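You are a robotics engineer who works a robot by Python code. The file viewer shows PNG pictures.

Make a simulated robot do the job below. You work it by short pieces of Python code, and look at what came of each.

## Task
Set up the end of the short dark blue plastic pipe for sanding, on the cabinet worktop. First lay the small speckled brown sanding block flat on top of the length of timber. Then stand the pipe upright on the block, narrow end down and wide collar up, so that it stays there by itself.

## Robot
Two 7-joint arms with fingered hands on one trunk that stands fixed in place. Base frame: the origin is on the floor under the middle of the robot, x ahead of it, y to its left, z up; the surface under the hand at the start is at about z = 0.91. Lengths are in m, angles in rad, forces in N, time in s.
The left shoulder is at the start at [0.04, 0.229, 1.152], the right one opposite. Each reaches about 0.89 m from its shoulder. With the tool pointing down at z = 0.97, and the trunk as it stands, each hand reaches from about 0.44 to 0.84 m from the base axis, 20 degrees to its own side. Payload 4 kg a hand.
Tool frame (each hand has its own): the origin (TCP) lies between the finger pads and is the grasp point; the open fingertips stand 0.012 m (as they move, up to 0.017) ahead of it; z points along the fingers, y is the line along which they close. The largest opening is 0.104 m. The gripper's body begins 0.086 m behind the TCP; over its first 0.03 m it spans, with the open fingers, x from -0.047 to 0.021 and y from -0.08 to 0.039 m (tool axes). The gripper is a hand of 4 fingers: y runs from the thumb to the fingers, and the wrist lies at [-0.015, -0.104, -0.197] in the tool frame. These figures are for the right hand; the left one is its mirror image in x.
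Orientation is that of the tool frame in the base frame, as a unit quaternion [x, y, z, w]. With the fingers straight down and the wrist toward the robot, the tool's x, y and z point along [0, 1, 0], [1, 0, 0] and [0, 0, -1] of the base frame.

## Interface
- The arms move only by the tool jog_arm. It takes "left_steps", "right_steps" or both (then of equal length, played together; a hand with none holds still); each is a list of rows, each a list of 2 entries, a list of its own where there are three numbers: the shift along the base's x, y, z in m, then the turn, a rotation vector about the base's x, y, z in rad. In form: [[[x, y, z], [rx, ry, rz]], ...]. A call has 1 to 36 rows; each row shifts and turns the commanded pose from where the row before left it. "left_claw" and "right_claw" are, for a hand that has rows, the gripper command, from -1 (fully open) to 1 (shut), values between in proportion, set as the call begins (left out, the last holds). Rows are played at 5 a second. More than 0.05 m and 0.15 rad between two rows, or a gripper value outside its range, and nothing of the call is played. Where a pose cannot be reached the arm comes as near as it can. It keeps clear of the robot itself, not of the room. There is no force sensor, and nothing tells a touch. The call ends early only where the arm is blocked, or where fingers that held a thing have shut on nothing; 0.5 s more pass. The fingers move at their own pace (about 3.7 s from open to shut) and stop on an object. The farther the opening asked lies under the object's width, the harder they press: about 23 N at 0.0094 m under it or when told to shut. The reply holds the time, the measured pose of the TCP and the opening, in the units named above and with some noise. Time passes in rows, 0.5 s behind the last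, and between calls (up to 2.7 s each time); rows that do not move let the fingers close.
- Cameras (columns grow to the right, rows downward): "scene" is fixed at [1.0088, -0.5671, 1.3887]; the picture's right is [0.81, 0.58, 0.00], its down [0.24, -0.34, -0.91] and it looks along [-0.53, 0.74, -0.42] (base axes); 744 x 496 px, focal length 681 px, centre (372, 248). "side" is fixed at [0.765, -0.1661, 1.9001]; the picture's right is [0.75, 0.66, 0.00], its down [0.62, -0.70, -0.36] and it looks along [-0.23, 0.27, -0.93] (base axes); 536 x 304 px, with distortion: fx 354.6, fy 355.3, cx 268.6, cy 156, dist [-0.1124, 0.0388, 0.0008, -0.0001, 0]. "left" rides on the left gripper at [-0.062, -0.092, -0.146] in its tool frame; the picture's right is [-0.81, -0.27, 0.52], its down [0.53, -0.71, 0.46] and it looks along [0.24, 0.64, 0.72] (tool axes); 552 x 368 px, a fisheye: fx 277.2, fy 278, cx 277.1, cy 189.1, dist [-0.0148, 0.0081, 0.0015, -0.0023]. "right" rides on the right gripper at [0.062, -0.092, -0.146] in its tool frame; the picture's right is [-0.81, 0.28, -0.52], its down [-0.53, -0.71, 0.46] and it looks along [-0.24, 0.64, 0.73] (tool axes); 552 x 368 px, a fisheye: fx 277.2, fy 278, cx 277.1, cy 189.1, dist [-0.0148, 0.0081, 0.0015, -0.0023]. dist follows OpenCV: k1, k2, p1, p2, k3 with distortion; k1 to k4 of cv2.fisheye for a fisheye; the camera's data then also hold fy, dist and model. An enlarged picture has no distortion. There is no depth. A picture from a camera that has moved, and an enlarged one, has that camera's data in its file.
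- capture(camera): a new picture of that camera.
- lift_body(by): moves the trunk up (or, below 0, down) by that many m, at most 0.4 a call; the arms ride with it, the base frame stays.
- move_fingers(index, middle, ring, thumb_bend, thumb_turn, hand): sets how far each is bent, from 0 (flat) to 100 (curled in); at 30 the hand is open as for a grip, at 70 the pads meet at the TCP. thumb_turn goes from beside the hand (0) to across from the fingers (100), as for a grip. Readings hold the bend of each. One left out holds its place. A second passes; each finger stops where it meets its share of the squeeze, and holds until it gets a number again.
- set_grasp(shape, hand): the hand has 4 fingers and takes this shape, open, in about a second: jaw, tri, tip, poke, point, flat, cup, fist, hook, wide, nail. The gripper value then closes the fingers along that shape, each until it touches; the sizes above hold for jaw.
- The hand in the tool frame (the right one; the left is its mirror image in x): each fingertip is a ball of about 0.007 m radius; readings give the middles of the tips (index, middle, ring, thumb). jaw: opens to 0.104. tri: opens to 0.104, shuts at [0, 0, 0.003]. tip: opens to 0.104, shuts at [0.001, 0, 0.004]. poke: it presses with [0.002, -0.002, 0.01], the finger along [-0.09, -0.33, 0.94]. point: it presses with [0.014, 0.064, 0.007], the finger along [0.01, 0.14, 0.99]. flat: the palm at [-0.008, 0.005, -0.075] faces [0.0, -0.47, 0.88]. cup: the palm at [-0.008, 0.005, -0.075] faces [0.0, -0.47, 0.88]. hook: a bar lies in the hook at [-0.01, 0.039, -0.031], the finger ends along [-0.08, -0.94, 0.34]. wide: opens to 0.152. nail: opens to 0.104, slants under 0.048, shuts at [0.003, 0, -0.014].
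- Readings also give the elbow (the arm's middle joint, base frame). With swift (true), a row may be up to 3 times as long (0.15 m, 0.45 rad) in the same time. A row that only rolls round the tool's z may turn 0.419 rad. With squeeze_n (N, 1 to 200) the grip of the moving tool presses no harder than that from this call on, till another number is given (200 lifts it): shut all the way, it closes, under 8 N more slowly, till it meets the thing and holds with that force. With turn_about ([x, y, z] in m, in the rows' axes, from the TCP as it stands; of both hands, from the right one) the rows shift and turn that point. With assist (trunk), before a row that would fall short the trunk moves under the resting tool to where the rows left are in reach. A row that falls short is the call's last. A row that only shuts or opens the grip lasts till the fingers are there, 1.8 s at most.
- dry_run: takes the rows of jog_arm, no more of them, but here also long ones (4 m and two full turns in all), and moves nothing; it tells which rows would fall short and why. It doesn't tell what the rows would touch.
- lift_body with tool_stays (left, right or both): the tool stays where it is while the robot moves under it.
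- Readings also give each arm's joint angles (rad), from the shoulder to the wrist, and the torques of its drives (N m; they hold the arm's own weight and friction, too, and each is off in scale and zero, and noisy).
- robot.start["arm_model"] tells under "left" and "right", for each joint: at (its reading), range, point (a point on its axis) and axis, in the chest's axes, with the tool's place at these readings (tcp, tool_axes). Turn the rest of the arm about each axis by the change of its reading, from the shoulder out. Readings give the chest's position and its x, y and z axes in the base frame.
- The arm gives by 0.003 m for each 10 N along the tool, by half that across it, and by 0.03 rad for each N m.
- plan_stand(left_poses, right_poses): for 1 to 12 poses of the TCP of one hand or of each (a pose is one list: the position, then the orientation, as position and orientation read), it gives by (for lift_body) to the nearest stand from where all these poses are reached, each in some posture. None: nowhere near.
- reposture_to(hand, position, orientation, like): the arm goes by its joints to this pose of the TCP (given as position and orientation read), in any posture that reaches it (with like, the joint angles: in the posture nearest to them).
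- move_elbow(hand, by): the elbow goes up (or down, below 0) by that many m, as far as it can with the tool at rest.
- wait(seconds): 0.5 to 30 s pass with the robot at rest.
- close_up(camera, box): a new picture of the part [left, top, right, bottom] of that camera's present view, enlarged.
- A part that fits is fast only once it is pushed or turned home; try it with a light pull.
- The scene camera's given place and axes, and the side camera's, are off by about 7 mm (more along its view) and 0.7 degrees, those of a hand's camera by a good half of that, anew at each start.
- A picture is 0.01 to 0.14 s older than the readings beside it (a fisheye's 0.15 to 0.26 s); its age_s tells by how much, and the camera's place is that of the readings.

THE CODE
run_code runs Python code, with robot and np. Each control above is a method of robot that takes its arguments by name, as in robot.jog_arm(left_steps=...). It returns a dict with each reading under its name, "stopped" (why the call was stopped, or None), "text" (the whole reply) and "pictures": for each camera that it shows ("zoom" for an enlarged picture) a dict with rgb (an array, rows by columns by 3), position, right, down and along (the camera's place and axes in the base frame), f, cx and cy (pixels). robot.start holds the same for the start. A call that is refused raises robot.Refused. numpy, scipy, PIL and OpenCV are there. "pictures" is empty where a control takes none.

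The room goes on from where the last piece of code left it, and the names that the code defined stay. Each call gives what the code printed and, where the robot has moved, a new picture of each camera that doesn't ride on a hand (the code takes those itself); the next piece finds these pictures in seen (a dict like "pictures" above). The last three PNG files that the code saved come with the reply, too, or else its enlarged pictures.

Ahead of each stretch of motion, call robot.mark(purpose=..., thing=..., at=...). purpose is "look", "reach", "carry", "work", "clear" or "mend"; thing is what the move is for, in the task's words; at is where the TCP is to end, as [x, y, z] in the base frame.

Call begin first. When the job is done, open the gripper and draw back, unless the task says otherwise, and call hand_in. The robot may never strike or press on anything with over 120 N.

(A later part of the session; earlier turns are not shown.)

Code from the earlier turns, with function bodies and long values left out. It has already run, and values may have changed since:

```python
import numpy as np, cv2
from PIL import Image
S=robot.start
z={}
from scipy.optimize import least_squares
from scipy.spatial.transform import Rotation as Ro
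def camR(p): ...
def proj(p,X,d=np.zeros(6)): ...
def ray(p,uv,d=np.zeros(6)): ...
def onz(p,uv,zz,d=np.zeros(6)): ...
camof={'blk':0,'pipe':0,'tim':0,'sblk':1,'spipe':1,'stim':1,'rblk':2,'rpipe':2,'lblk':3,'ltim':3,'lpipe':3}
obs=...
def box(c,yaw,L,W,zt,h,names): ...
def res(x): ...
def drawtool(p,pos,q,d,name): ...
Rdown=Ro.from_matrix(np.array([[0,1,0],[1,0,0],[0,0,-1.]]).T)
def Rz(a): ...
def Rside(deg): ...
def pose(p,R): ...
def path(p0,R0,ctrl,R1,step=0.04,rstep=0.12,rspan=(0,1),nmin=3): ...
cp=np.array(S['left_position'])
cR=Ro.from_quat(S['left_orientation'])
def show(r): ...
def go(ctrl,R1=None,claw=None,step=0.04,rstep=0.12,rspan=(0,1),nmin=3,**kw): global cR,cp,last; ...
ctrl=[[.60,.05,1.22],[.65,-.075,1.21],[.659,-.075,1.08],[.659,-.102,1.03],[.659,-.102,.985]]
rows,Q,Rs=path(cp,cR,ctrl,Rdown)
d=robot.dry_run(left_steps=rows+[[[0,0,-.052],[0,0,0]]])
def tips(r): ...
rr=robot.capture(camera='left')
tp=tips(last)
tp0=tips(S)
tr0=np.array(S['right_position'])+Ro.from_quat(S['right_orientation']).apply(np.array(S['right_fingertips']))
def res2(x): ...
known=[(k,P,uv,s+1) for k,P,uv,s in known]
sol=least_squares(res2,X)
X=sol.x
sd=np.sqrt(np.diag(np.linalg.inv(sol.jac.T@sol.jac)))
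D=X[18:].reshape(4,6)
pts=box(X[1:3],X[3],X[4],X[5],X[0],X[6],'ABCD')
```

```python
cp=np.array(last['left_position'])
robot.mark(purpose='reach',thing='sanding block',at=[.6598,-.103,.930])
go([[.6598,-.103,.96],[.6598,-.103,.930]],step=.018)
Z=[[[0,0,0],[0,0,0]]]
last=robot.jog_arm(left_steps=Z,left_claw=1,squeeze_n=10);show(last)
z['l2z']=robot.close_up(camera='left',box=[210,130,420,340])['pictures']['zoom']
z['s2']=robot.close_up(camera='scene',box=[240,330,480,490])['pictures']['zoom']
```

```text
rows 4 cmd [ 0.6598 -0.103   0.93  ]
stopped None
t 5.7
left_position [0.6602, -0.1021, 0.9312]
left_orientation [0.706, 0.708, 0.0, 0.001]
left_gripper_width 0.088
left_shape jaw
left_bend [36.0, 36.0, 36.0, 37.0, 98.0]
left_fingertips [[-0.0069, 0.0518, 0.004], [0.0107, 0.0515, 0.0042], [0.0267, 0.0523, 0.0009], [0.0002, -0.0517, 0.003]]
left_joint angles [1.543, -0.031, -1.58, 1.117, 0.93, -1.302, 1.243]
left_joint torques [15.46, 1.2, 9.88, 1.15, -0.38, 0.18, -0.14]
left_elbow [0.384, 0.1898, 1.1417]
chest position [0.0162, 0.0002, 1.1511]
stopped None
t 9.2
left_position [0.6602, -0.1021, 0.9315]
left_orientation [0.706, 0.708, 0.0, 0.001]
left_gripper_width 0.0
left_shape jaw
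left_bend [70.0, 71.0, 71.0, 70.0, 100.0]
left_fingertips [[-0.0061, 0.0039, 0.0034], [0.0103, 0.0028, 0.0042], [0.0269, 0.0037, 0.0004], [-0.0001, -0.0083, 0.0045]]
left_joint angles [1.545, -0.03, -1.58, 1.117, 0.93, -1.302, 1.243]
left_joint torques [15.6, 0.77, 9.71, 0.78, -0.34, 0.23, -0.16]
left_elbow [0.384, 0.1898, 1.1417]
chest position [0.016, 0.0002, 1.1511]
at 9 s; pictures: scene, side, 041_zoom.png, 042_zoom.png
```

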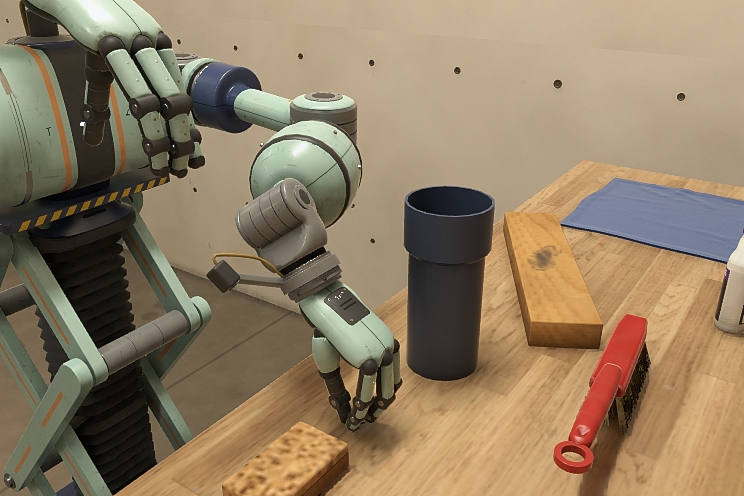

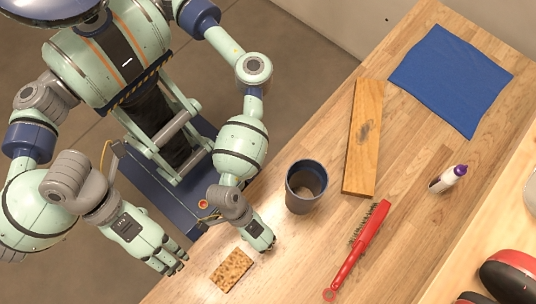

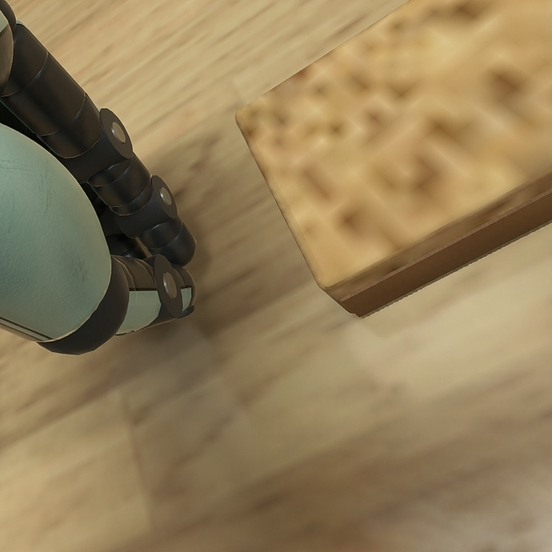

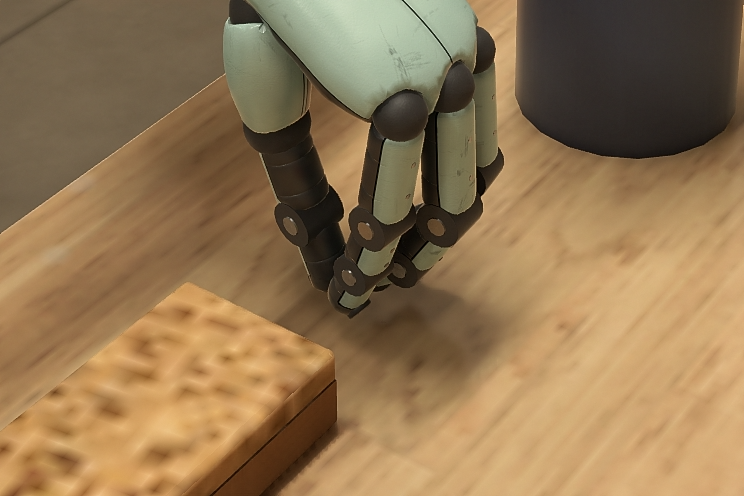

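```python
print(last['text'])
z['blk2']=robot.close_up(camera='scene',box=[200,376,380,496])['pictures']['zoom']
z['sblk2']=robot.close_up(camera='side',box=[185,230,290,300])['pictures']['zoom']
z['rblk2']=robot.close_up(camera='right',box=[130,180,250,290])['pictures']['zoom']
```

```text
t: 9.2
left_position: [0.6602, -0.1021, 0.9315]
left_orientation: [0.706, 0.708, 0.0, 0.001]
left_gripper_width: 0.0
left_shape: jaw
left_bend: [70.0, 71.0, 71.0, 70.0, 100.0]
left_fingertips: [[-0.0061, 0.0039, 0.0034], [0.0103, 0.0028, 0.0042], [0.0269, 0.0037, 0.0004], [-0.0001, -0.0083, 0.0045]]
left_joint angles: [1.545, -0.03, -1.58, 1.117, 0.93, -1.302, 1.243]
left_joint torques: [15.6, 0.77, 9.71, 0.78, -0.34, 0.23, -0.16]
left_elbow: [0.384, 0.1898, 1.1417]
right_position: [0.5515, -0.2349, 1.234]
right_orientation: [0.707, 0.707, -0.002, 0.001]
right_gripper_width: 0.1037
right_shape: jaw
right_bend: [30.0, 30.0, 30.0, 30.0, 97.0]
right_fingertips: [[0.0058, 0.0575, 0.003], [-0.0109, 0.0592, 0.0045], [-0.0279, 0.0593, -0.0001], [0.0006, -0.0594, 0.002]]
right_joint angles: [1.808, 0.766, -1.005, 1.702, -1.847, 1.864, -2.335]
right_joint torques: [18.9, -3.5, 6.2, -1.87, -0.27, -0.28, -0.15]
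right_elbow: [0.2939, -0.4468, 1.2307]
left joints allow a turn about the tool's z of: [1.396, -0.698]
trunk travel left (down, up): [-0.358, 0.149]
chest position: [0.016, 0.0002, 1.1511]
chest axes: [[0.9999, 0.0, -0.0138], [0.0, 1.0, 0.0], [0.0138, 0.0, 0.9999]]
at 9 s; pictures: 044_zoom.png, 045_zoom.png, 046_zoom.png
```

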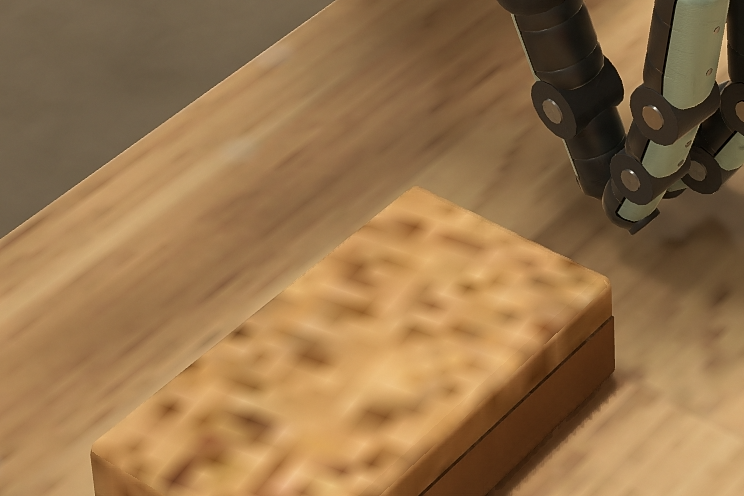

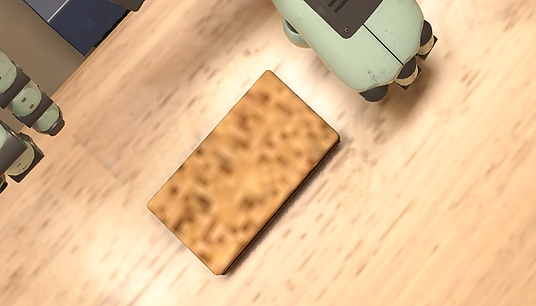

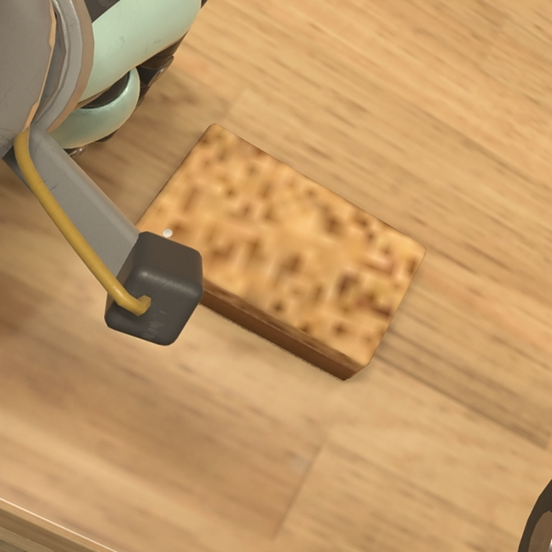

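```python
camof.update(blk2=0,sblk2=1,rblk2=2,l2z=3,s2=0)
def fitblock(o,x0,zt=None):
    def f(x):
        pts=box(x[:2],x[2],X[4],X[5],x[3] if zt is None else zt,X[6],'ABCD');r=[]
        for k,oo in o.items():
            for n,uv in oo.items(): r+=list(proj(z[k],pts[n],D[camof[k]])[0]-uv)
        return np.array(r)
    s=least_squares(f,x0);print(s.x,np.round(s.fun,1));return s.x
B2=fitblock({'blk2':{'A':(415,184),'B':(612,279),'D':(89,447)},'sblk2':{'A':(268,69),'B':(341,137),'C':(220,276),'D':(146,206)},'rblk2':{'B':(214,122),'C':(427,250),'D':(366,365),'d':(346,380)},'l2z':{'A':(320,287),'B':(234,113),'a':(359,318)}},[.66,-.19,1.57,.91])
AM=S['arm_model']
def fk(q,hand='left',r=None):
    r=r or last; m=AM[hand];R=np.eye(3);t=np.zeros(3);P=[];A=[]
    for i in range(7):
        p=R@m['point'][i]+t;a=R@m['axis'][i];P.append(p);A.append(a)
        Ri=Ro.from_rotvec(a/np.linalg.norm(a)*(q[i]-m['at'][i])).as_matrix()
        R=Ri@R;t=Ri@(t-p)+p
    P.append(R@m['tcp']+t);Rt=R@np.array(m['tool_axes']).T
    C=np.array(r['chest axes']).T;c=np.array(r['chest position'])
    return np.array(P)@C.T+c,C@Rt,np.array(A)@C.T
print(fk(last['left_joint angles']));print(fk(last['right_joint angles'],'right'))
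rows,Q,Rs=path(cp,cR,[[.66,-.103,.97],[B2[0],B2[1]-.004,.97],[B2[0],B2[1]-.004,.93]],Rdown,step=.02)
print(robot.dry_run(left_steps=rows)['text'])
```

```text
[ 0.6561 -0.1986  1.5678  0.9105] [ 0.4 -1.1  2.5 -0.   2.4 -2.9 -0.4  0.8 -1.1 -0.2 -0.8  1.9  0.5  0.6
 -5.   0.6 -2.9 -3.1 -3.1  1.6 -2.5  1.5  7.5 -0.3  2.2 -3.5 -0.2 -3.7]
(array([[ 0.0402,  0.1581,  1.1515],
       [ 0.0402,  0.2291,  1.1515],
       [ 0.1435,  0.226 ,  1.1488],
       [ 0.3836,  0.1883,  1.1423],
       [ 0.4528,  0.1088,  1.1397],
       [ 0.5409, -0.0867,  1.1357],
       [ 0.5748, -0.0866,  1.0923],
       [ 0.6486, -0.1014,  0.9401]]), array([[-0.003 ,  0.9998,  0.0161],
       [ 1.    ,  0.0031,  0.0004],
       [ 0.0003,  0.0161, -0.9998]]), array([[ 0.    , -1.    ,  0.    ],
       [ 0.0259,  0.    ,  0.9997],
       [-0.9992,  0.03  ,  0.0259],
       [-0.0256,  0.0093, -0.9996],
       [-0.4109,  0.9115,  0.019 ],
       [-0.7458, -0.3241, -0.582 ],
       [-0.6146, -0.0021,  0.7889]]))
(array([[ 0.0402, -0.1577,  1.1515],
       [ 0.0402, -0.2287,  1.1515],
       [ 0.1126, -0.3004,  1.169 ],
       [ 0.295 , -0.449 ,  1.2298],
       [ 0.353 , -0.3975,  1.3012],
       [ 0.4276, -0.2486,  1.4365],
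       [ 0.4612, -0.2488,  1.393 ],
       [ 0.5344, -0.2344,  1.2405]]), array([[-0.0001,  0.9999,  0.012 ],
       [ 1.    ,  0.0002, -0.0044],
       [-0.0044,  0.012 , -0.9999]]), array([[ 0.    , -1.    ,  0.    ],
       [ 0.2349,  0.    , -0.972 ],
       [ 0.7006, -0.6932,  0.1693],
       [-0.5595, -0.3864,  0.7333],
       [ 0.3473,  0.694 ,  0.6307],
       [-0.5714,  0.69  , -0.4444],
       [ 0.6114, -0.0034, -0.7914]]))
left hand would fall short: row 7 (row 7: joint 2 at its end (1 is at the shoulder); short by 0.011 m and 0.0 rad; no clear posture reaches the last pose from here; it does with the tool turned by [-0.192, -0.192, 0.0] rad about the base axes; with assist the robot looks for a place from which the rows are in reach)
left fingertips at the last pose, as now bent (base frame): [[0.66, -0.207, 0.927], [0.659, -0.19, 0.927], [0.66, -0.174, 0.931], [0.648, -0.201, 0.927]]
at 9 s; pictures: scene, side
```

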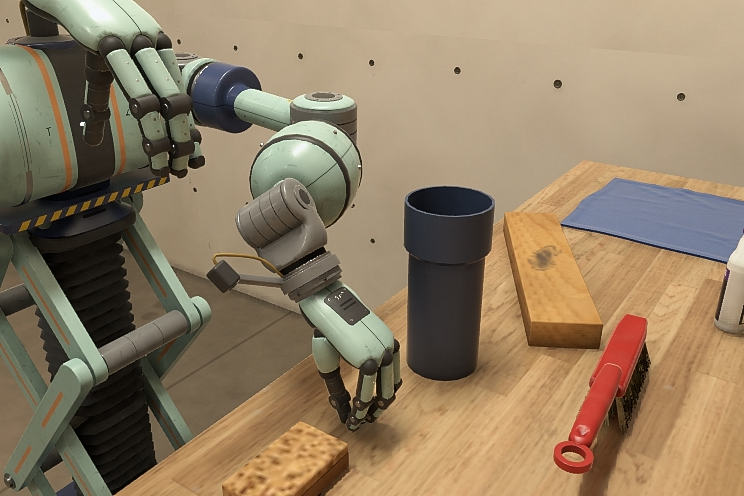

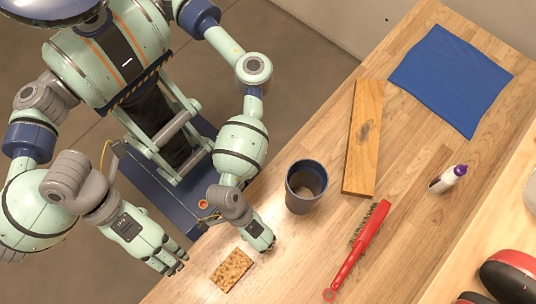

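```python
for rx,ry,dy in [(-.15,0,0),(-.2,0,0),(-.25,0,0),(-.3,0,0),(-.2,0,.008),(-.15,0,.008),(-.1,0,.008),(-.2,-.1,0),(-.2,0,-.01),(-.2,0,-.02)]:
    Rg=Ro.from_rotvec([rx,ry,0])*Rdown
    y=B2[1]+dy
    rows,Q,Rs=path(cp,cR,[[.66,-.103,.975],[B2[0],y,.985],[B2[0],y,.93]],Rg,step=.012,rspan=(0.05,.75))
    print(rx,ry,dy,len(rows),robot.dry_run(left_steps=rows)['text'])
```

```text
-0.15 0 0 14 every row is in reach
left fingertips at the last pose, as now bent (base frame): [[0.66, -0.204, 0.928], [0.659, -0.187, 0.925], [0.66, -0.17, 0.927], [0.648, -0.198, 0.927]]
-0.2 0 0 14 every row is in reach
left fingertips at the last pose, as now bent (base frame): [[0.66, -0.204, 0.928], [0.659, -0.187, 0.925], [0.66, -0.171, 0.926], [0.648, -0.198, 0.927]]
-0.25 0 0 14 every row is in reach
left fingertips at the last pose, as now bent (base frame): [[0.66, -0.204, 0.929], [0.659, -0.187, 0.924], [0.66, -0.171, 0.924], [0.648, -0.198, 0.927]]
-0.3 0 0 14 every row is in reach
left fingertips at the last pose, as now bent (base frame): [[0.66, -0.204, 0.929], [0.659, -0.188, 0.924], [0.66, -0.171, 0.923], [0.648, -0.198, 0.927]]
-0.2 0 0.008 14 every row is in reach
left fingertips at the last pose, as now bent (base frame): [[0.66, -0.196, 0.928], [0.659, -0.179, 0.925], [0.66, -0.163, 0.926], [0.648, -0.19, 0.927]]
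-0.15 0 0.008 14 every row is in reach
left fingertips at the last pose, as now bent (base frame): [[0.66, -0.196, 0.928], [0.659, -0.179, 0.925], [0.66, -0.162, 0.927], [0.648, -0.19, 0.927]]
-0.1 0 0.008 14 every row is in reach
left fingertips at the last pose, as now bent (base frame): [[0.66, -0.195, 0.928], [0.659, -0.179, 0.926], [0.66, -0.162, 0.928], [0.648, -0.189, 0.927]]
-0.2 -0.1 0 14 every row is in reach
left fingertips at the last pose, as now bent (base frame): [[0.66, -0.204, 0.929], [0.66, -0.187, 0.925], [0.66, -0.171, 0.926], [0.649, -0.198, 0.926]]
-0.2 0 -0.01 15 every row is in reach
left fingertips at the last pose, as now bent (base frame): [[0.66, -0.214, 0.928], [0.659, -0.197, 0.925], [0.66, -0.181, 0.926], [0.648, -0.208, 0.927]]
-0.2 0 -0.02 16 every row is in reach
left fingertips at the last pose, as now bent (base frame): [[0.66, -0.224, 0.929], [0.659, -0.207, 0.925], [0.66, -0.191, 0.926], [0.648, -0.218, 0.927]]
at 9 s; pictures: scene, side
```

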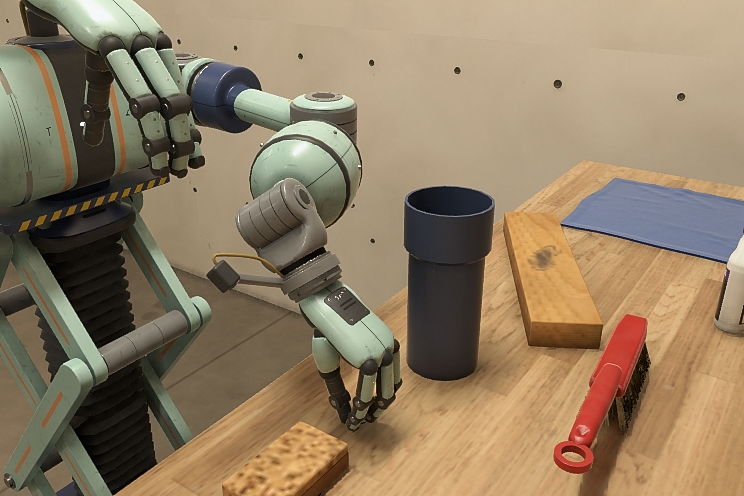

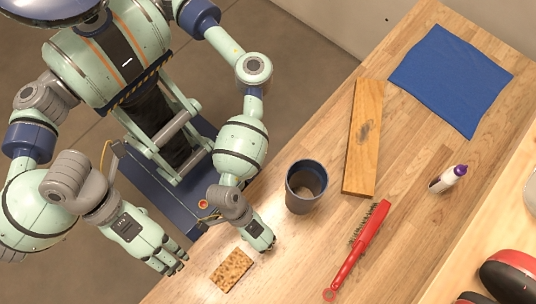

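```python
Rg=Ro.from_rotvec([-.18,0,0])*Rdown
G=np.array([B2[0],-.2005,.9295])
ctrl=[[.66,-.103,.975],[G[0],G[1],.99],G]
rows,Q,Rs=path(cp,cR,ctrl,Rg,step=.012,rspan=(0.05,.75),nmin=17);print(Q)
robot.mark(purpose='mend',thing='sanding block',at=list(map(float,G)))
go(ctrl,Rg,claw=-.65,step=.012,rspan=(0.05,.75),nmin=17)
z['l3z']=robot.close_up(camera='left',box=[200,130,410,340])['pictures']['zoom']
z['s3']=robot.close_up(camera='scene',box=[170,336,410,496])['pictures']['zoom']
```

```text
[[ 0.6598 -0.103   0.93  ]
 [ 0.6598 -0.1031  0.9319]
 [ 0.6598 -0.1038  0.9371]
 [ 0.6597 -0.1067  0.9446]
 [ 0.6595 -0.1125  0.9524]
 [ 0.6592 -0.1202  0.9588]
 [ 0.6589 -0.129   0.9637]
 [ 0.6586 -0.1385  0.967 ]
 [ 0.6582 -0.1484  0.969 ]
 [ 0.6578 -0.1585  0.9695]
 [ 0.6574 -0.1685  0.9684]
 [ 0.657  -0.1781  0.9654]
 [ 0.6567 -0.1868  0.9603]
 [ 0.6564 -0.1937  0.9531]
 [ 0.6562 -0.1981  0.9445]
 [ 0.6562 -0.2     0.9366]
 [ 0.6561 -0.2005  0.9314]
 [ 0.6561 -0.2005  0.9295]]
rows 17 cmd [ 0.6561 -0.2005  0.9295]
stopped None
t 13.8
left_position [0.6573, -0.1978, 0.9311]
left_orientation [0.703, 0.705, -0.062, 0.063]
left_gripper_width 0.0854
left_shape jaw
left_bend [37.0, 37.0, 37.0, 37.0, 98.0]
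left_fingertips [[-0.0058, 0.0496, 0.004], [0.0107, 0.0503, 0.0042], [0.0275, 0.051, -0.0003], [0.0004, -0.0517, 0.0031]]
left_joint angles [1.497, -0.234, -1.517, 0.873, 0.915, -1.168, 1.281]
left_joint torques [14.75, 0.43, 8.6, 1.54, -0.3, 0.43, -0.21]
left_elbow [0.3681, 0.1216, 1.1298]
chest position [0.016, 0.0002, 1.1515]
at 14 s; pictures: scene, side, 061_zoom.png, 062_zoom.png
```

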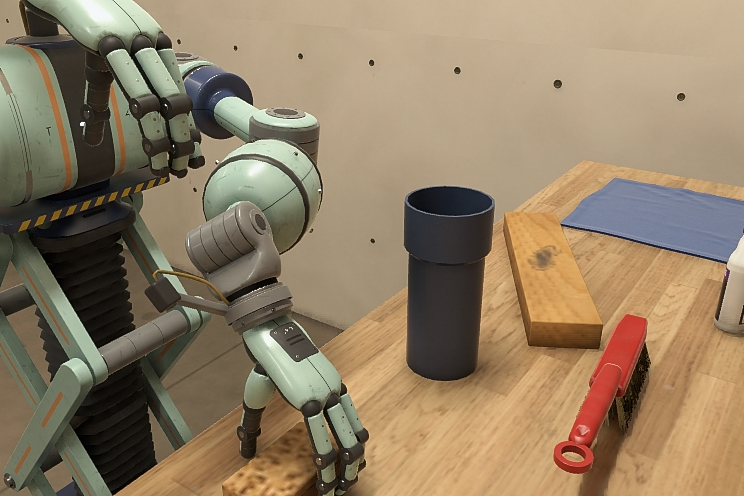

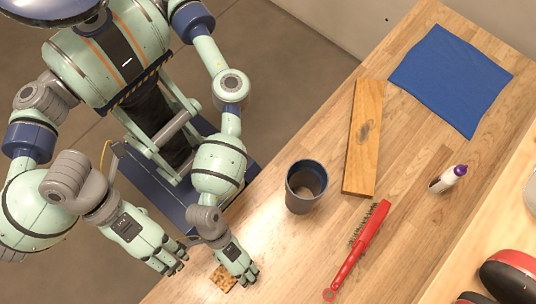

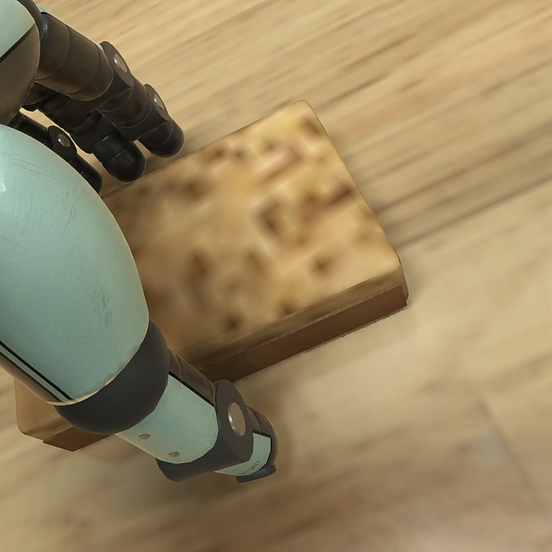

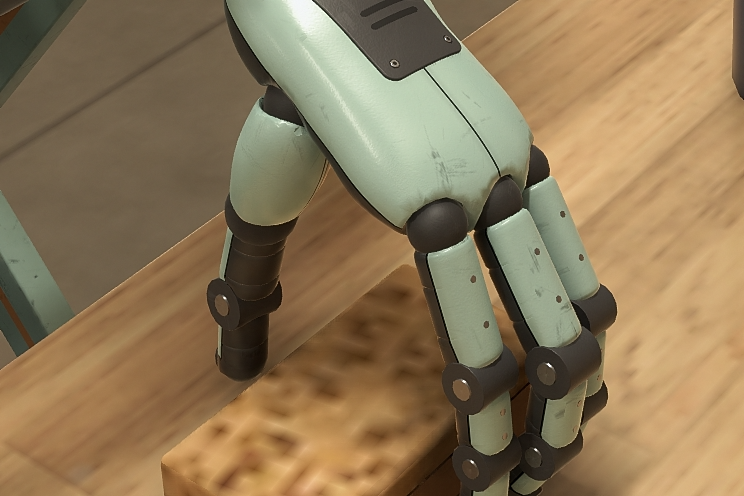

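```python
robot.mark(purpose='reach',thing='sanding block',at=list(map(float,G)))
last=robot.jog_arm(left_steps=Z,left_claw=0.0,squeeze_n=12);show(last)
z['l4z']=robot.close_up(camera='left',box=[200,130,410,340])['pictures']['zoom']
z['s4']=robot.close_up(camera='scene',box=[170,336,410,496])['pictures']['zoom']
grasp_r=last
```

```text
stopped None
t 15.2
left_position [0.6572, -0.1979, 0.9308]
left_orientation [0.703, 0.705, -0.062, 0.063]
left_gripper_width 0.0567
left_shape jaw
left_bend [48.0, 48.0, 49.0, 49.0, 99.0]
left_fingertips [[-0.0062, 0.0356, 0.0037], [0.0108, 0.0361, 0.004], [0.0282, 0.0352, 0.0001], [-0.0012, -0.0356, 0.0034]]
left_joint angles [1.497, -0.234, -1.517, 0.873, 0.915, -1.166, 1.281]
left_joint torques [14.94, -0.17, 8.14, 1.73, -0.27, 0.3, -0.12]
left_elbow [0.3692, 0.1203, 1.13]
chest position [0.0161, 0.0002, 1.1515]
at 15 s; pictures: scene, side, 065_zoom.png, 066_zoom.png
```

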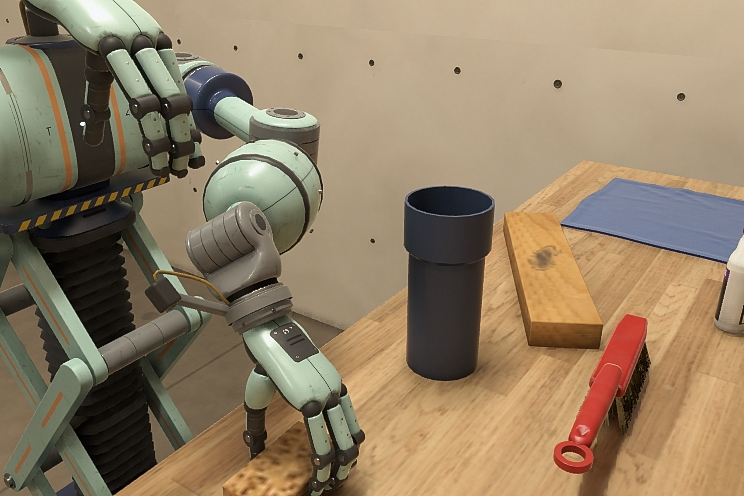

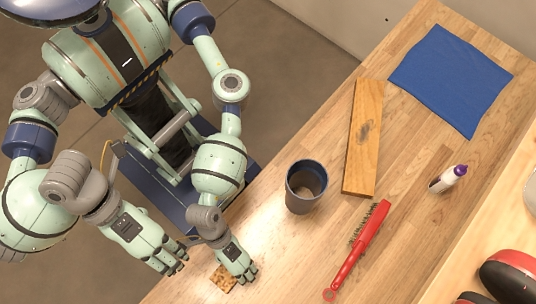

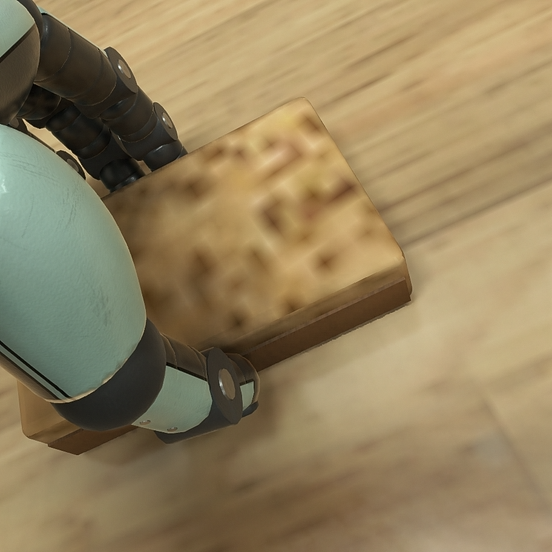

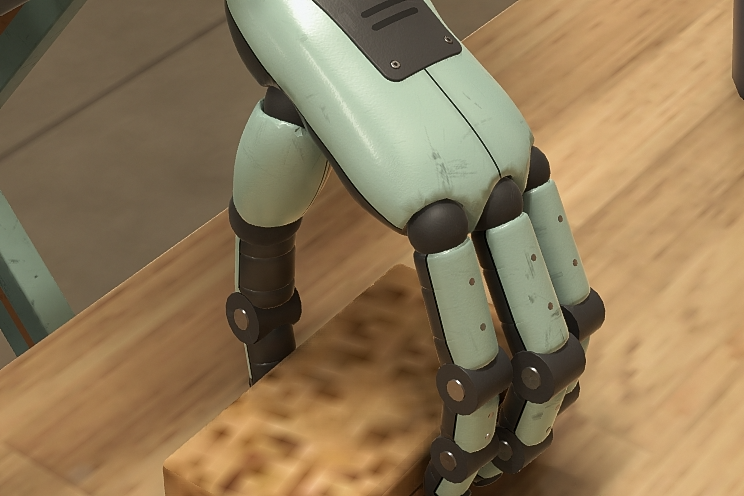

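```python
pc=X[13:15];zt=X[0]
# collar lower edge
c,v=ray(z['pipe'],(330,211),D[0]);from scipy.optimize import brentq
tm=-(c[:2]-pc)@v[:2]/(v[:2]@v[:2]);t=brentq(lambda t:np.linalg.norm((c+t*v)[:2]-pc)-.0497,0,tm);print('collar edge',c+t*v)
camof.update(l3z=3,l4z=3,s3=0,s4=0)
B3=fitblock({'l4z':{'C':(305,95),'D':(405,256),'d':(412,300)},'s4':{'D':(162,459),'A':(401,263)}},B2)
tyaw=X[9];tu=np.array([np.cos(tyaw),np.sin(tyaw),0]);T=np.array([X[7],X[8],0])
Rp=Rz(tyaw-B3[2])*Rg
def longrows(p0,R0,wps):
    rows=[]
    for p,R in wps:
        p=np.array(p,float);rows.append([list(map(float,p-p0)),list(map(float,(R*R0.inv()).as_rotvec()))]);p0,R0=p,R
    return rows
def sim(q,p0,R0,wps):
    q=np.array(q,float);P,Rt,A=fk(q);off=Rt.T@(p0-P[-1]);out=[]
    for p,R in wps:
        p=np.array(p,float);rv=(R*R0.inv()).as_rotvec()
        for s in np.linspace(0,1,30)[1:]:
            pt=p0+s*(p-p0);Rr=(Ro.from_rotvec(rv*s)*R0).as_matrix()
            for it in range(3):
                P,Rt,A=fk(q);e0=P[-1]+Rt@off
                J=np.r_[np.cross(A,e0-P[:7]).T,A.T*.3];e=np.r_[pt-e0,.3*Ro.from_matrix(Rr@Rt.T).as_rotvec()]
                q+=J.T@np.linalg.solve(J@J.T+1e-5*np.eye(6),e)
        p0,R0=p,R;out.append(np.r_[q,P[3],P[5]])
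    return np.array(out)
for a,b in [(-45,-20),(-60,-40),(-75,-60),(-90,-70),(-85,-85)]:
    Ra=Rside(a);za=Ra.apply([0,0,1]);Rb=Rside(b);zb=Rb.apply([0,0,1]);P=np.r_[pc,1.035]
    wps=[([.656,-.18,.97],Rg),([.656,-.09,1.02],Rg),([.656,-.09,1.18],Rg),([.67,.2,1.18],Rp),(T+[0,0,1.05],Rp),(T+[0,0,.967],Rp),(T+[0,0,1.03],Rp),(P-.1*za+[0,0,.03],Ra),(P,Ra),(P+[0,0,.09],Ra),(T+[0,0,1.125],Rb),(T+[0,0,1.097],Rb),(T+[0,0,1.1]-.1*zb,Rb)]
    print(a,b,robot.dry_run(left_steps=longrows(cp,cR,wps))['text'])
    print(np.round(sim(last['left_joint angles'],cp,cR,wps)[5:],2))
```

```text
collar edge [0.6933 0.0274 1.0655]
[ 0.656  -0.1979  1.5851  0.9098] [-1.5 -1.1  0.8  3.7  3.1 -2.7  2.   0.8  1.3 -1.5]
-45 -20 every row is in reach
left fingertips at the last pose, as now bent (base frame): [[0.612, 0.417, 1.107], [0.612, 0.417, 1.09], [0.608, 0.417, 1.073], [0.587, 0.349, 1.102]]
[[ 1.49  0.89 -1.4   1.46  1.   -1.23  1.19  0.28  0.48  1.14  0.56  0.34
   1.17]
 [ 1.59  0.87 -1.36  1.43  1.06 -1.33  1.12  0.28  0.47  1.16  0.56  0.34
   1.23]
 [ 0.83  0.9  -1.05  2.23 -0.3  -1.04  2.93  0.22  0.48  1.    0.37  0.21
   1.05]
 [ 0.89  0.61 -1.11  1.91 -0.39 -0.99  2.92  0.28  0.4   0.97  0.44  0.13
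   1.02]
 [ 1.06  0.62 -1.07  1.98 -0.15 -1.09  2.78  0.31  0.41  1.02  0.44  0.13
   1.11]
 [ 0.96  1.02 -0.92  1.94 -0.14 -1.1   2.91  0.22  0.51  1.05  0.46  0.31
   1.11]
 [ 0.91  1.01 -0.93  1.92 -0.21 -1.08  2.96  0.21  0.51  1.04  0.46  0.31
   1.08]
 [ 0.76  1.32 -0.9   2.22 -0.21 -1.13  3.13  0.13  0.56  1.09  0.36  0.34
   1.08]]
-60 -40 every row is in reach
left fingertips at the last pose, as now bent (base frame): [[0.639, 0.439, 1.107], [0.639, 0.439, 1.09], [0.636, 0.441, 1.073], [0.593, 0.385, 1.102]]
[[ 1.49  0.89 -1.4   1.46  1.   -1.23  1.19  0.28  0.48  1.14  0.56  0.34
   1.17]
 [ 1.59  0.87 -1.36  1.43  1.06 -1.33  1.12  0.28  0.47  1.16  0.56  0.34
   1.23]
 [ 0.65  0.94 -0.75  2.06 -0.01 -0.51  2.66  0.19  0.5   0.99  0.42  0.28
   1.05]
 [ 0.73  0.63 -0.85  1.85 -0.12 -0.55  2.59  0.25  0.41  0.95  0.47  0.19
   1.02]
 [ 0.95  0.68 -0.89  1.92  0.11 -0.7   2.53  0.28  0.43  1.    0.47  0.19
   1.11]
 [ 0.77  1.1  -0.66  1.84  0.12 -0.54  2.68  0.18  0.53  1.04  0.46  0.39
   1.11]
 [ 0.68  1.07 -0.63  1.83  0.03 -0.51  2.72  0.17  0.52  1.03  0.46  0.39
   1.08]
 [ 0.18  1.38 -0.25  1.98 -0.16 -0.4   3.1   0.08  0.57  1.08  0.38  0.46
   1.08]]
-75 -60 every row is in reach
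left fingertips at the last pose, as now bent (base frame): [[0.673, 0.451, 1.107], [0.673, 0.451, 1.09], [0.67, 0.454, 1.073], [0.61, 0.416, 1.102]]
[[ 1.49  0.89 -1.4   1.46  1.   -1.23  1.19  0.28  0.48  1.14  0.56  0.34
   1.17]
 [ 1.59  0.87 -1.36  1.43  1.06 -1.33  1.12  0.28  0.47  1.16  0.56  0.34
   1.23]
 [ 0.92  1.02 -1.02  1.79  1.21 -0.05  1.62  0.21  0.51  1.04  0.48  0.34
   1.05]
 [ 0.73  0.64 -0.74  1.7   0.84 -0.27  1.67  0.25  0.42  0.95  0.5   0.24
   1.02]
 [ 0.86  0.64 -0.68  1.77  0.85 -0.47  1.75  0.27  0.42  0.98  0.5   0.24
   1.11]
 [ 0.81  1.11 -0.64  1.58  1.75 -0.24  1.09  0.18  0.53  1.05  0.49  0.47
   1.11]
 [ 0.72  1.07 -0.58  1.57  1.83 -0.23  0.95  0.18  0.52  1.03  0.49  0.47
   1.08]
 [ 0.38  1.12 -0.13  1.54  2.15 -0.44  0.6   0.13  0.54  1.02  0.44  0.56
   1.08]]
-90 -70 every row is in reach
left fingertips at the last pose, as now bent (base frame): [[0.691, 0.453, 1.107], [0.691, 0.453, 1.09], [0.689, 0.456, 1.073], [0.623, 0.429, 1.102]]
[[ 1.49  0.89 -1.4   1.46  1.   -1.23  1.19  0.28  0.48  1.14  0.56  0.34
   1.17]
 [ 1.59  0.87 -1.36  1.43  1.06 -1.33  1.12  0.28  0.47  1.16  0.56  0.34
   1.23]
 [ 0.85  0.78 -0.69  1.4   2.29 -0.62  0.37  0.25  0.46  1.    0.55  0.38
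   1.05]
 [ 0.87  0.66 -0.84  1.47  2.17 -0.4   0.44  0.27  0.42  0.98  0.55  0.28
   1.02]
 [ 1.11  0.75 -0.99  1.54  2.1  -0.35  0.73  0.29  0.44  1.05  0.55  0.28
   1.11]
 [ 0.87  1.05 -0.64  1.4   2.32 -0.48  0.49  0.2   0.52  1.05  0.51  0.5
   1.11]
 [ 0.8   1.03 -0.59  1.38  2.35 -0.48  0.41  0.2   0.51  1.04  0.51  0.5
   1.08]
 [ 0.7   1.11 -0.42  1.24  2.49 -0.72  0.27  0.17  0.53  1.04  0.48  0.6
   1.08]]
-85 -85 every row is in reach
left fingertips at the last pose, as now bent (base frame): [[0.717, 0.449, 1.107], [0.717, 0.449, 1.09], [0.716, 0.453, 1.073], [0.646, 0.443, 1.102]]
[[ 1.49  0.89 -1.4   1.46  1.   -1.23  1.19  0.28  0.48  1.14  0.56  0.34
   1.17]
 [ 1.59  0.87 -1.36  1.43  1.06 -1.33  1.12  0.28  0.47  1.16  0.56  0.34
   1.23]
 [ 0.81  0.84 -0.71  1.55  2.21 -0.45  0.48  0.23  0.47  1.    0.53  0.37
   1.05]
 [ 0.9   0.71 -0.93  1.55  2.05 -0.23  0.6   0.27  0.44  0.99  0.54  0.27
   1.02]
 [ 1.25  0.82 -1.23  1.63  1.99 -0.14  0.95  0.29  0.46  1.08  0.54  0.27
   1.11]
 [ 1.02  0.89 -0.61  1.02  2.41 -0.96  0.28  0.25  0.49  1.05  0.56  0.54
   1.11]
 [ 0.97  0.88 -0.59  1.    2.43 -0.96  0.22  0.25  0.48  1.04  0.56  0.54
   1.08]
 [ 1.23  0.81 -0.61  0.42  2.4  -1.36  0.05  0.28  0.47  1.09  0.55  0.64
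   1.08]]
at 15 s; pictures: scene, side
```

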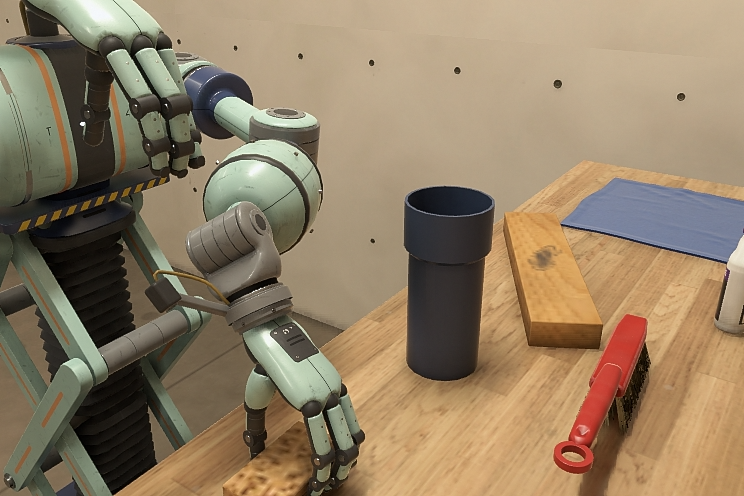

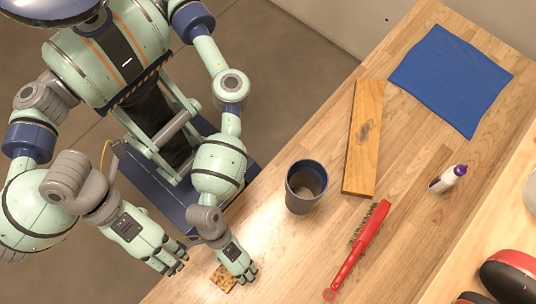

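```python
gp=np.array(grasp_r['left_position']);gR=Ro.from_quat(grasp_r['left_orientation'])
bp=box(B3[:2],B3[2],X[4],X[5],zt,X[6],'ABCD');bloc={n:gR.inv().apply(P-gp) for n,P in bp.items()}
def dpipe(P,c=None,top=1.121):
    c=pc if c is None else c
    P=np.atleast_2d(P);dr=np.linalg.norm(P[:,:2]-c,axis=1)-.05;dz=P[:,2]-top
    return np.where((dr<0)&(dz<0),np.maximum(dr,dz),np.hypot(np.maximum(dr,0),np.maximum(dz,0)))
edge=np.array([bloc[a]*(1-s)+bloc[b]*s for a,b in ['ab','bc','cd','da'] for s in np.linspace(0,1,6)])
Rp=Rz(tyaw-1.578)*Rg
ctrl=[[.656,-.2005,.98],[.656,-.10,1.0],[.656,-.095,1.10],[.656,-.085,1.195],[.665,.08,1.20],[.685,.32,1.18],[T[0],T[1],1.07],[T[0],T[1],.992]]
rows,Q,Rs=path(cp,cR,ctrl,Rp,step=.036,rspan=(.3,.92))
for q,R in zip(Q,Rs):
    cam=q+R.apply([-.062,-.092,-.146]);lo=np.array([.42,-.29,1.22]);hi=np.array([.63,-.205,1.4])
    print(q,round(dpipe(q+R.apply(edge)).min(),3),round(np.linalg.norm(cam-np.clip(cam,lo,hi)),3),round(np.linalg.norm(cam-[.458,-.17,1.38]),3))
print(len(rows),robot.dry_run(left_steps=rows)['text'])
```

```text
[ 0.6561 -0.2005  0.9295] 0.167 0.136 0.321
[ 0.6561 -0.2004  0.9333] 0.167 0.132 0.317
[ 0.6561 -0.1988  0.9446] 0.166 0.121 0.307
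[ 0.6561 -0.1917  0.9614] 0.158 0.104 0.29
[ 0.656  -0.1751  0.9792] 0.142 0.086 0.271
[ 0.656  -0.1503  0.995 ] 0.117 0.073 0.254
[ 0.656  -0.1227  1.013 ] 0.089 0.071 0.238
[ 0.656  -0.1034  1.0419] 0.07 0.071 0.214
[ 0.656  -0.0961  1.0767] 0.063 0.074 0.187
[ 0.656  -0.0931  1.1121] 0.06 0.077 0.161
[ 0.6562 -0.0862  1.1469] 0.053 0.084 0.141
[ 0.6572 -0.0659  1.1755] 0.046 0.102 0.136
[ 0.6589 -0.0336  1.1896] 0.047 0.132 0.151
[0.6609 0.0015 1.195 ] 0.053 0.164 0.175
[0.6631 0.0369 1.1967] 0.054 0.196 0.202
[0.6654 0.0724 1.1965] 0.054 0.228 0.23
[0.668  0.1079 1.1952] 0.053 0.26 0.26
[0.6706 0.1433 1.193 ] 0.051 0.292 0.29
[0.6734 0.1786 1.1893] 0.047 0.323 0.322
[0.6763 0.2135 1.1834] 0.051 0.355 0.353
[0.6793 0.2477 1.1743] 0.072 0.386 0.385
[0.6823 0.2802 1.1601] 0.098 0.416 0.416
[0.685  0.308  1.1384] 0.124 0.442 0.445
[0.6873 0.3279 1.1096] 0.144 0.46 0.469
[0.6887 0.3393 1.0787] 0.156 0.47 0.488
[0.6895 0.345  1.0499] 0.162 0.475 0.502
[0.6898 0.3474 1.0255] 0.164 0.479 0.513
[0.69   0.3482 1.0072] 0.165 0.481 0.522
[0.69   0.3484 0.9958] 0.165 0.483 0.527
[0.69   0.3484 0.992 ] 0.165 0.484 0.528
29 every row is in reach
left fingertips at the last pose, as now bent (base frame): [[0.725, 0.362, 0.99], [0.716, 0.376, 0.987], [0.707, 0.391, 0.988], [0.659, 0.331, 0.99]]
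at 15 s; pictures: scene, side
```

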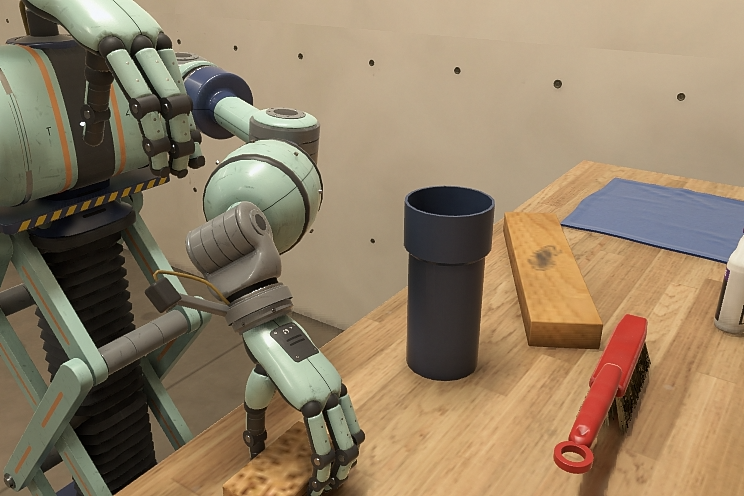

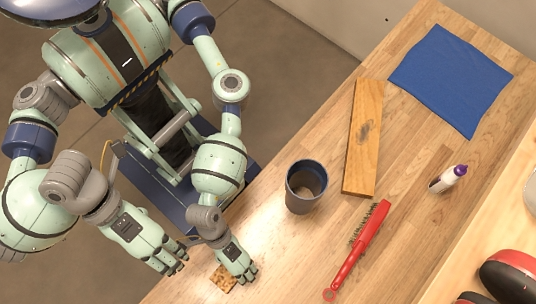

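```python
robot.mark(purpose='carry',thing='sanding block',at=[float(T[0]),float(T[1]),.9665])
go(ctrl,Rp,step=.036,rspan=(.3,.92))
z['l5z']=robot.close_up(camera='left',box=[200,130,410,340])['pictures']['zoom']
z['s5']=robot.close_up(camera='scene',box=[455,180,635,300])['pictures']['zoom']
z['d5']=robot.close_up(camera='side',box=[300,95,430,169])['pictures']['zoom']
```

```text
rows 29 cmd [0.69   0.3484 0.992 ]
stopped None
t 22.0
left_position [0.6905, 0.3496, 0.9943]
left_orientation [0.504, 0.859, -0.044, 0.078]
left_gripper_width 0.0567
left_shape jaw
left_bend [48.0, 48.0, 49.0, 48.0, 100.0]
left_fingertips [[-0.0057, 0.0351, 0.0033], [0.0106, 0.0357, 0.0034], [0.0282, 0.0352, 0.0001], [0.0001, -0.0371, 0.0035]]
left_joint angles [1.543, 0.906, -1.408, 1.468, 1.025, -1.253, 1.18]
left_joint torques [13.32, 2.27, 11.59, 1.06, -0.29, 0.34, -0.11]
left_elbow [0.2741, 0.4845, 1.151]
chest position [0.016, 0.0002, 1.1514]
at 22 s; pictures: scene, side, 077_zoom.png, 078_zoom.png, 079_zoom.png
```

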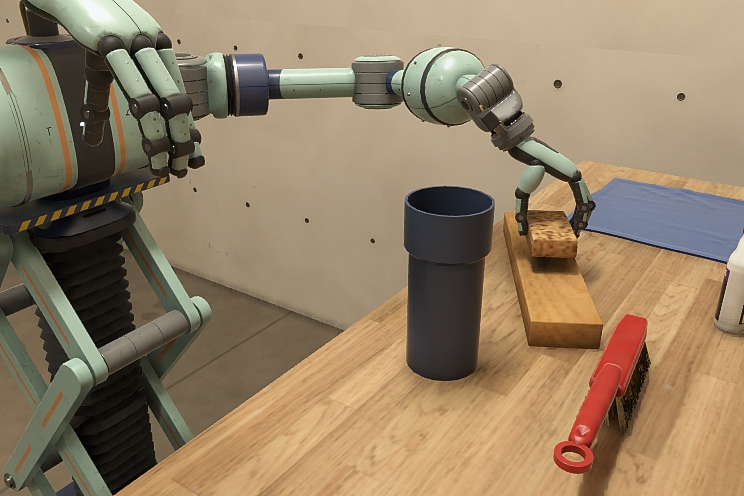

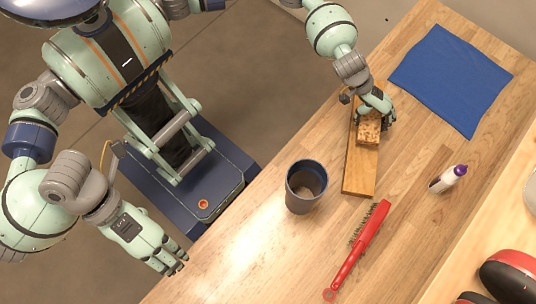

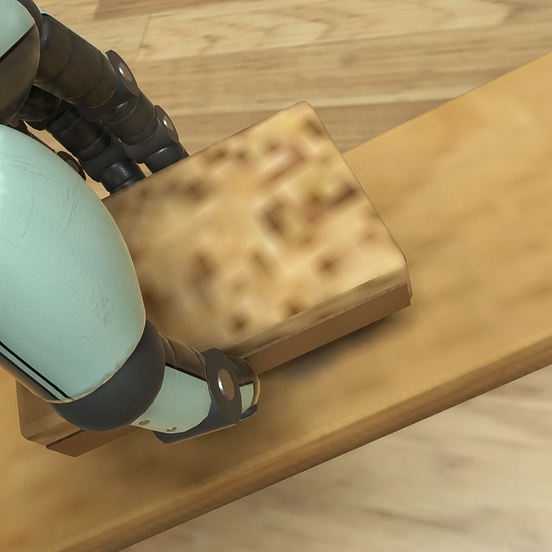

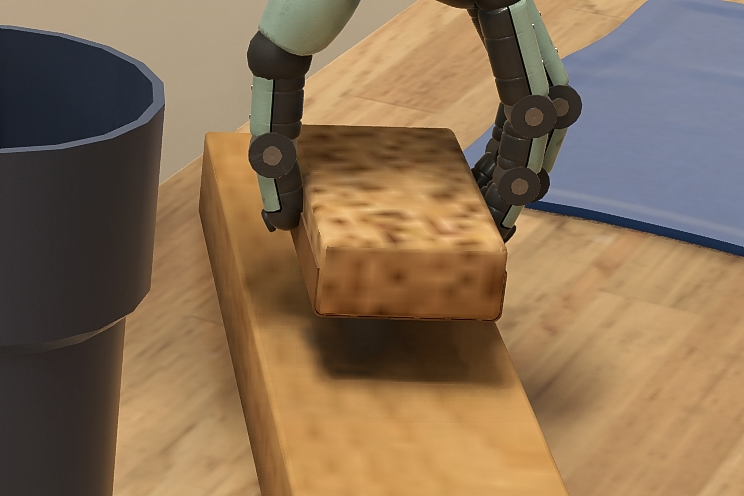

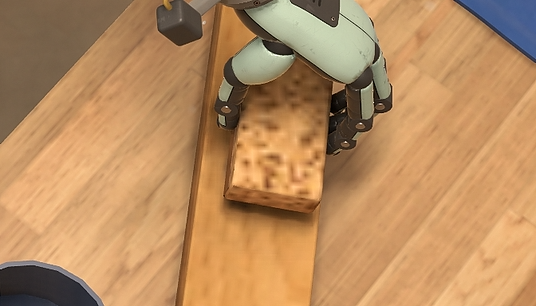

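```python
camof.update(l5z=3,s5=0,d5=1)
B5=fitblock({'l5z':{'C':(304,98),'D':(404,259),'d':(411,304)},'s5':{'D':(322,248),'C':(508,253),'B':(451,128),'c':(500,321),'d':(315,316)},'d5':{'D':(230,185),'C':(322,197),'d':(224,200),'c':(313,213)}},[.69,.35,2.09,.973])
tv=np.array([np.sin(tyaw),-np.cos(tyaw),0]);ztop=zt+X[12]
print('block off',(np.r_[B5[:2],0]-T)@tv,(np.r_[B5[:2],0]-T)@tu,'gap',B5[3]-ztop)
for uv in [(346,151),(551,53),(551,338),(50,548)]:print(uv,(onz(z['l5z'],uv,ztop,D[3])-T)@tv)
for uv in [(551,375),(120,551)]:print(uv,(onz(z['l5z'],uv,zt,D[3])-T)@tv)
```

```text
[0.6896 0.351  2.1037 0.9734] [-1.5  2.4  1.5  5.7  3.9 -1.9  3.3 -3.3  1.2 -3.   0.7  5.7 -0.2 -0.6
  3.  -1.2  3.1 -1.5  0.5  1.4  0.5 -1.7 -1.3 -0.2]
block off 0.0009304849511048371 0.002452714410187864 gap 0.02765494764477694
(346, 151) 0.0444352433564411
(551, 53) 0.043478027862035966
(551, 338) -0.04507296488574554
(50, 548) -0.04251299616338148
(551, 375) -0.0472864798497836
(120, 551) -0.04433704484825318
at 22 s; pictures: none, as the robot has not moved
```

```python
tgt=cp+[0,0,-.0275]-.001*tv
go([(cp+tgt)/2,tgt],step=.008)
z['l6z']=robot.close_up(camera='left',box=[200,130,410,340])['pictures']['zoom']
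z['s6']=robot.close_up(camera='scene',box=[455,180,635,300])['pictures']['zoom']
```

```text
rows 5 cmd [0.6891 0.3479 0.9645]
stopped None
t 23.4
left_position [0.6898, 0.3497, 0.9686]
left_orientation [0.503, 0.86, -0.044, 0.079]
left_gripper_width 0.0567
left_shape jaw
left_bend [48.0, 48.0, 49.0, 48.0, 100.0]
left_fingertips [[-0.0057, 0.0351, 0.0033], [0.0106, 0.0357, 0.0034], [0.0282, 0.0352, 0.0001], [0.0001, -0.0371, 0.0035]]
left_joint angles [1.496, 0.909, -1.412, 1.471, 0.993, -1.211, 1.203]
left_joint torques [12.22, 2.32, 10.34, 0.66, -0.17, 0.14, -0.19]
left_elbow [0.2758, 0.4805, 1.1373]
chest position [0.0156, 0.0, 1.1514]
at 23 s; pictures: scene, side, 082_zoom.png, 083_zoom.png
```

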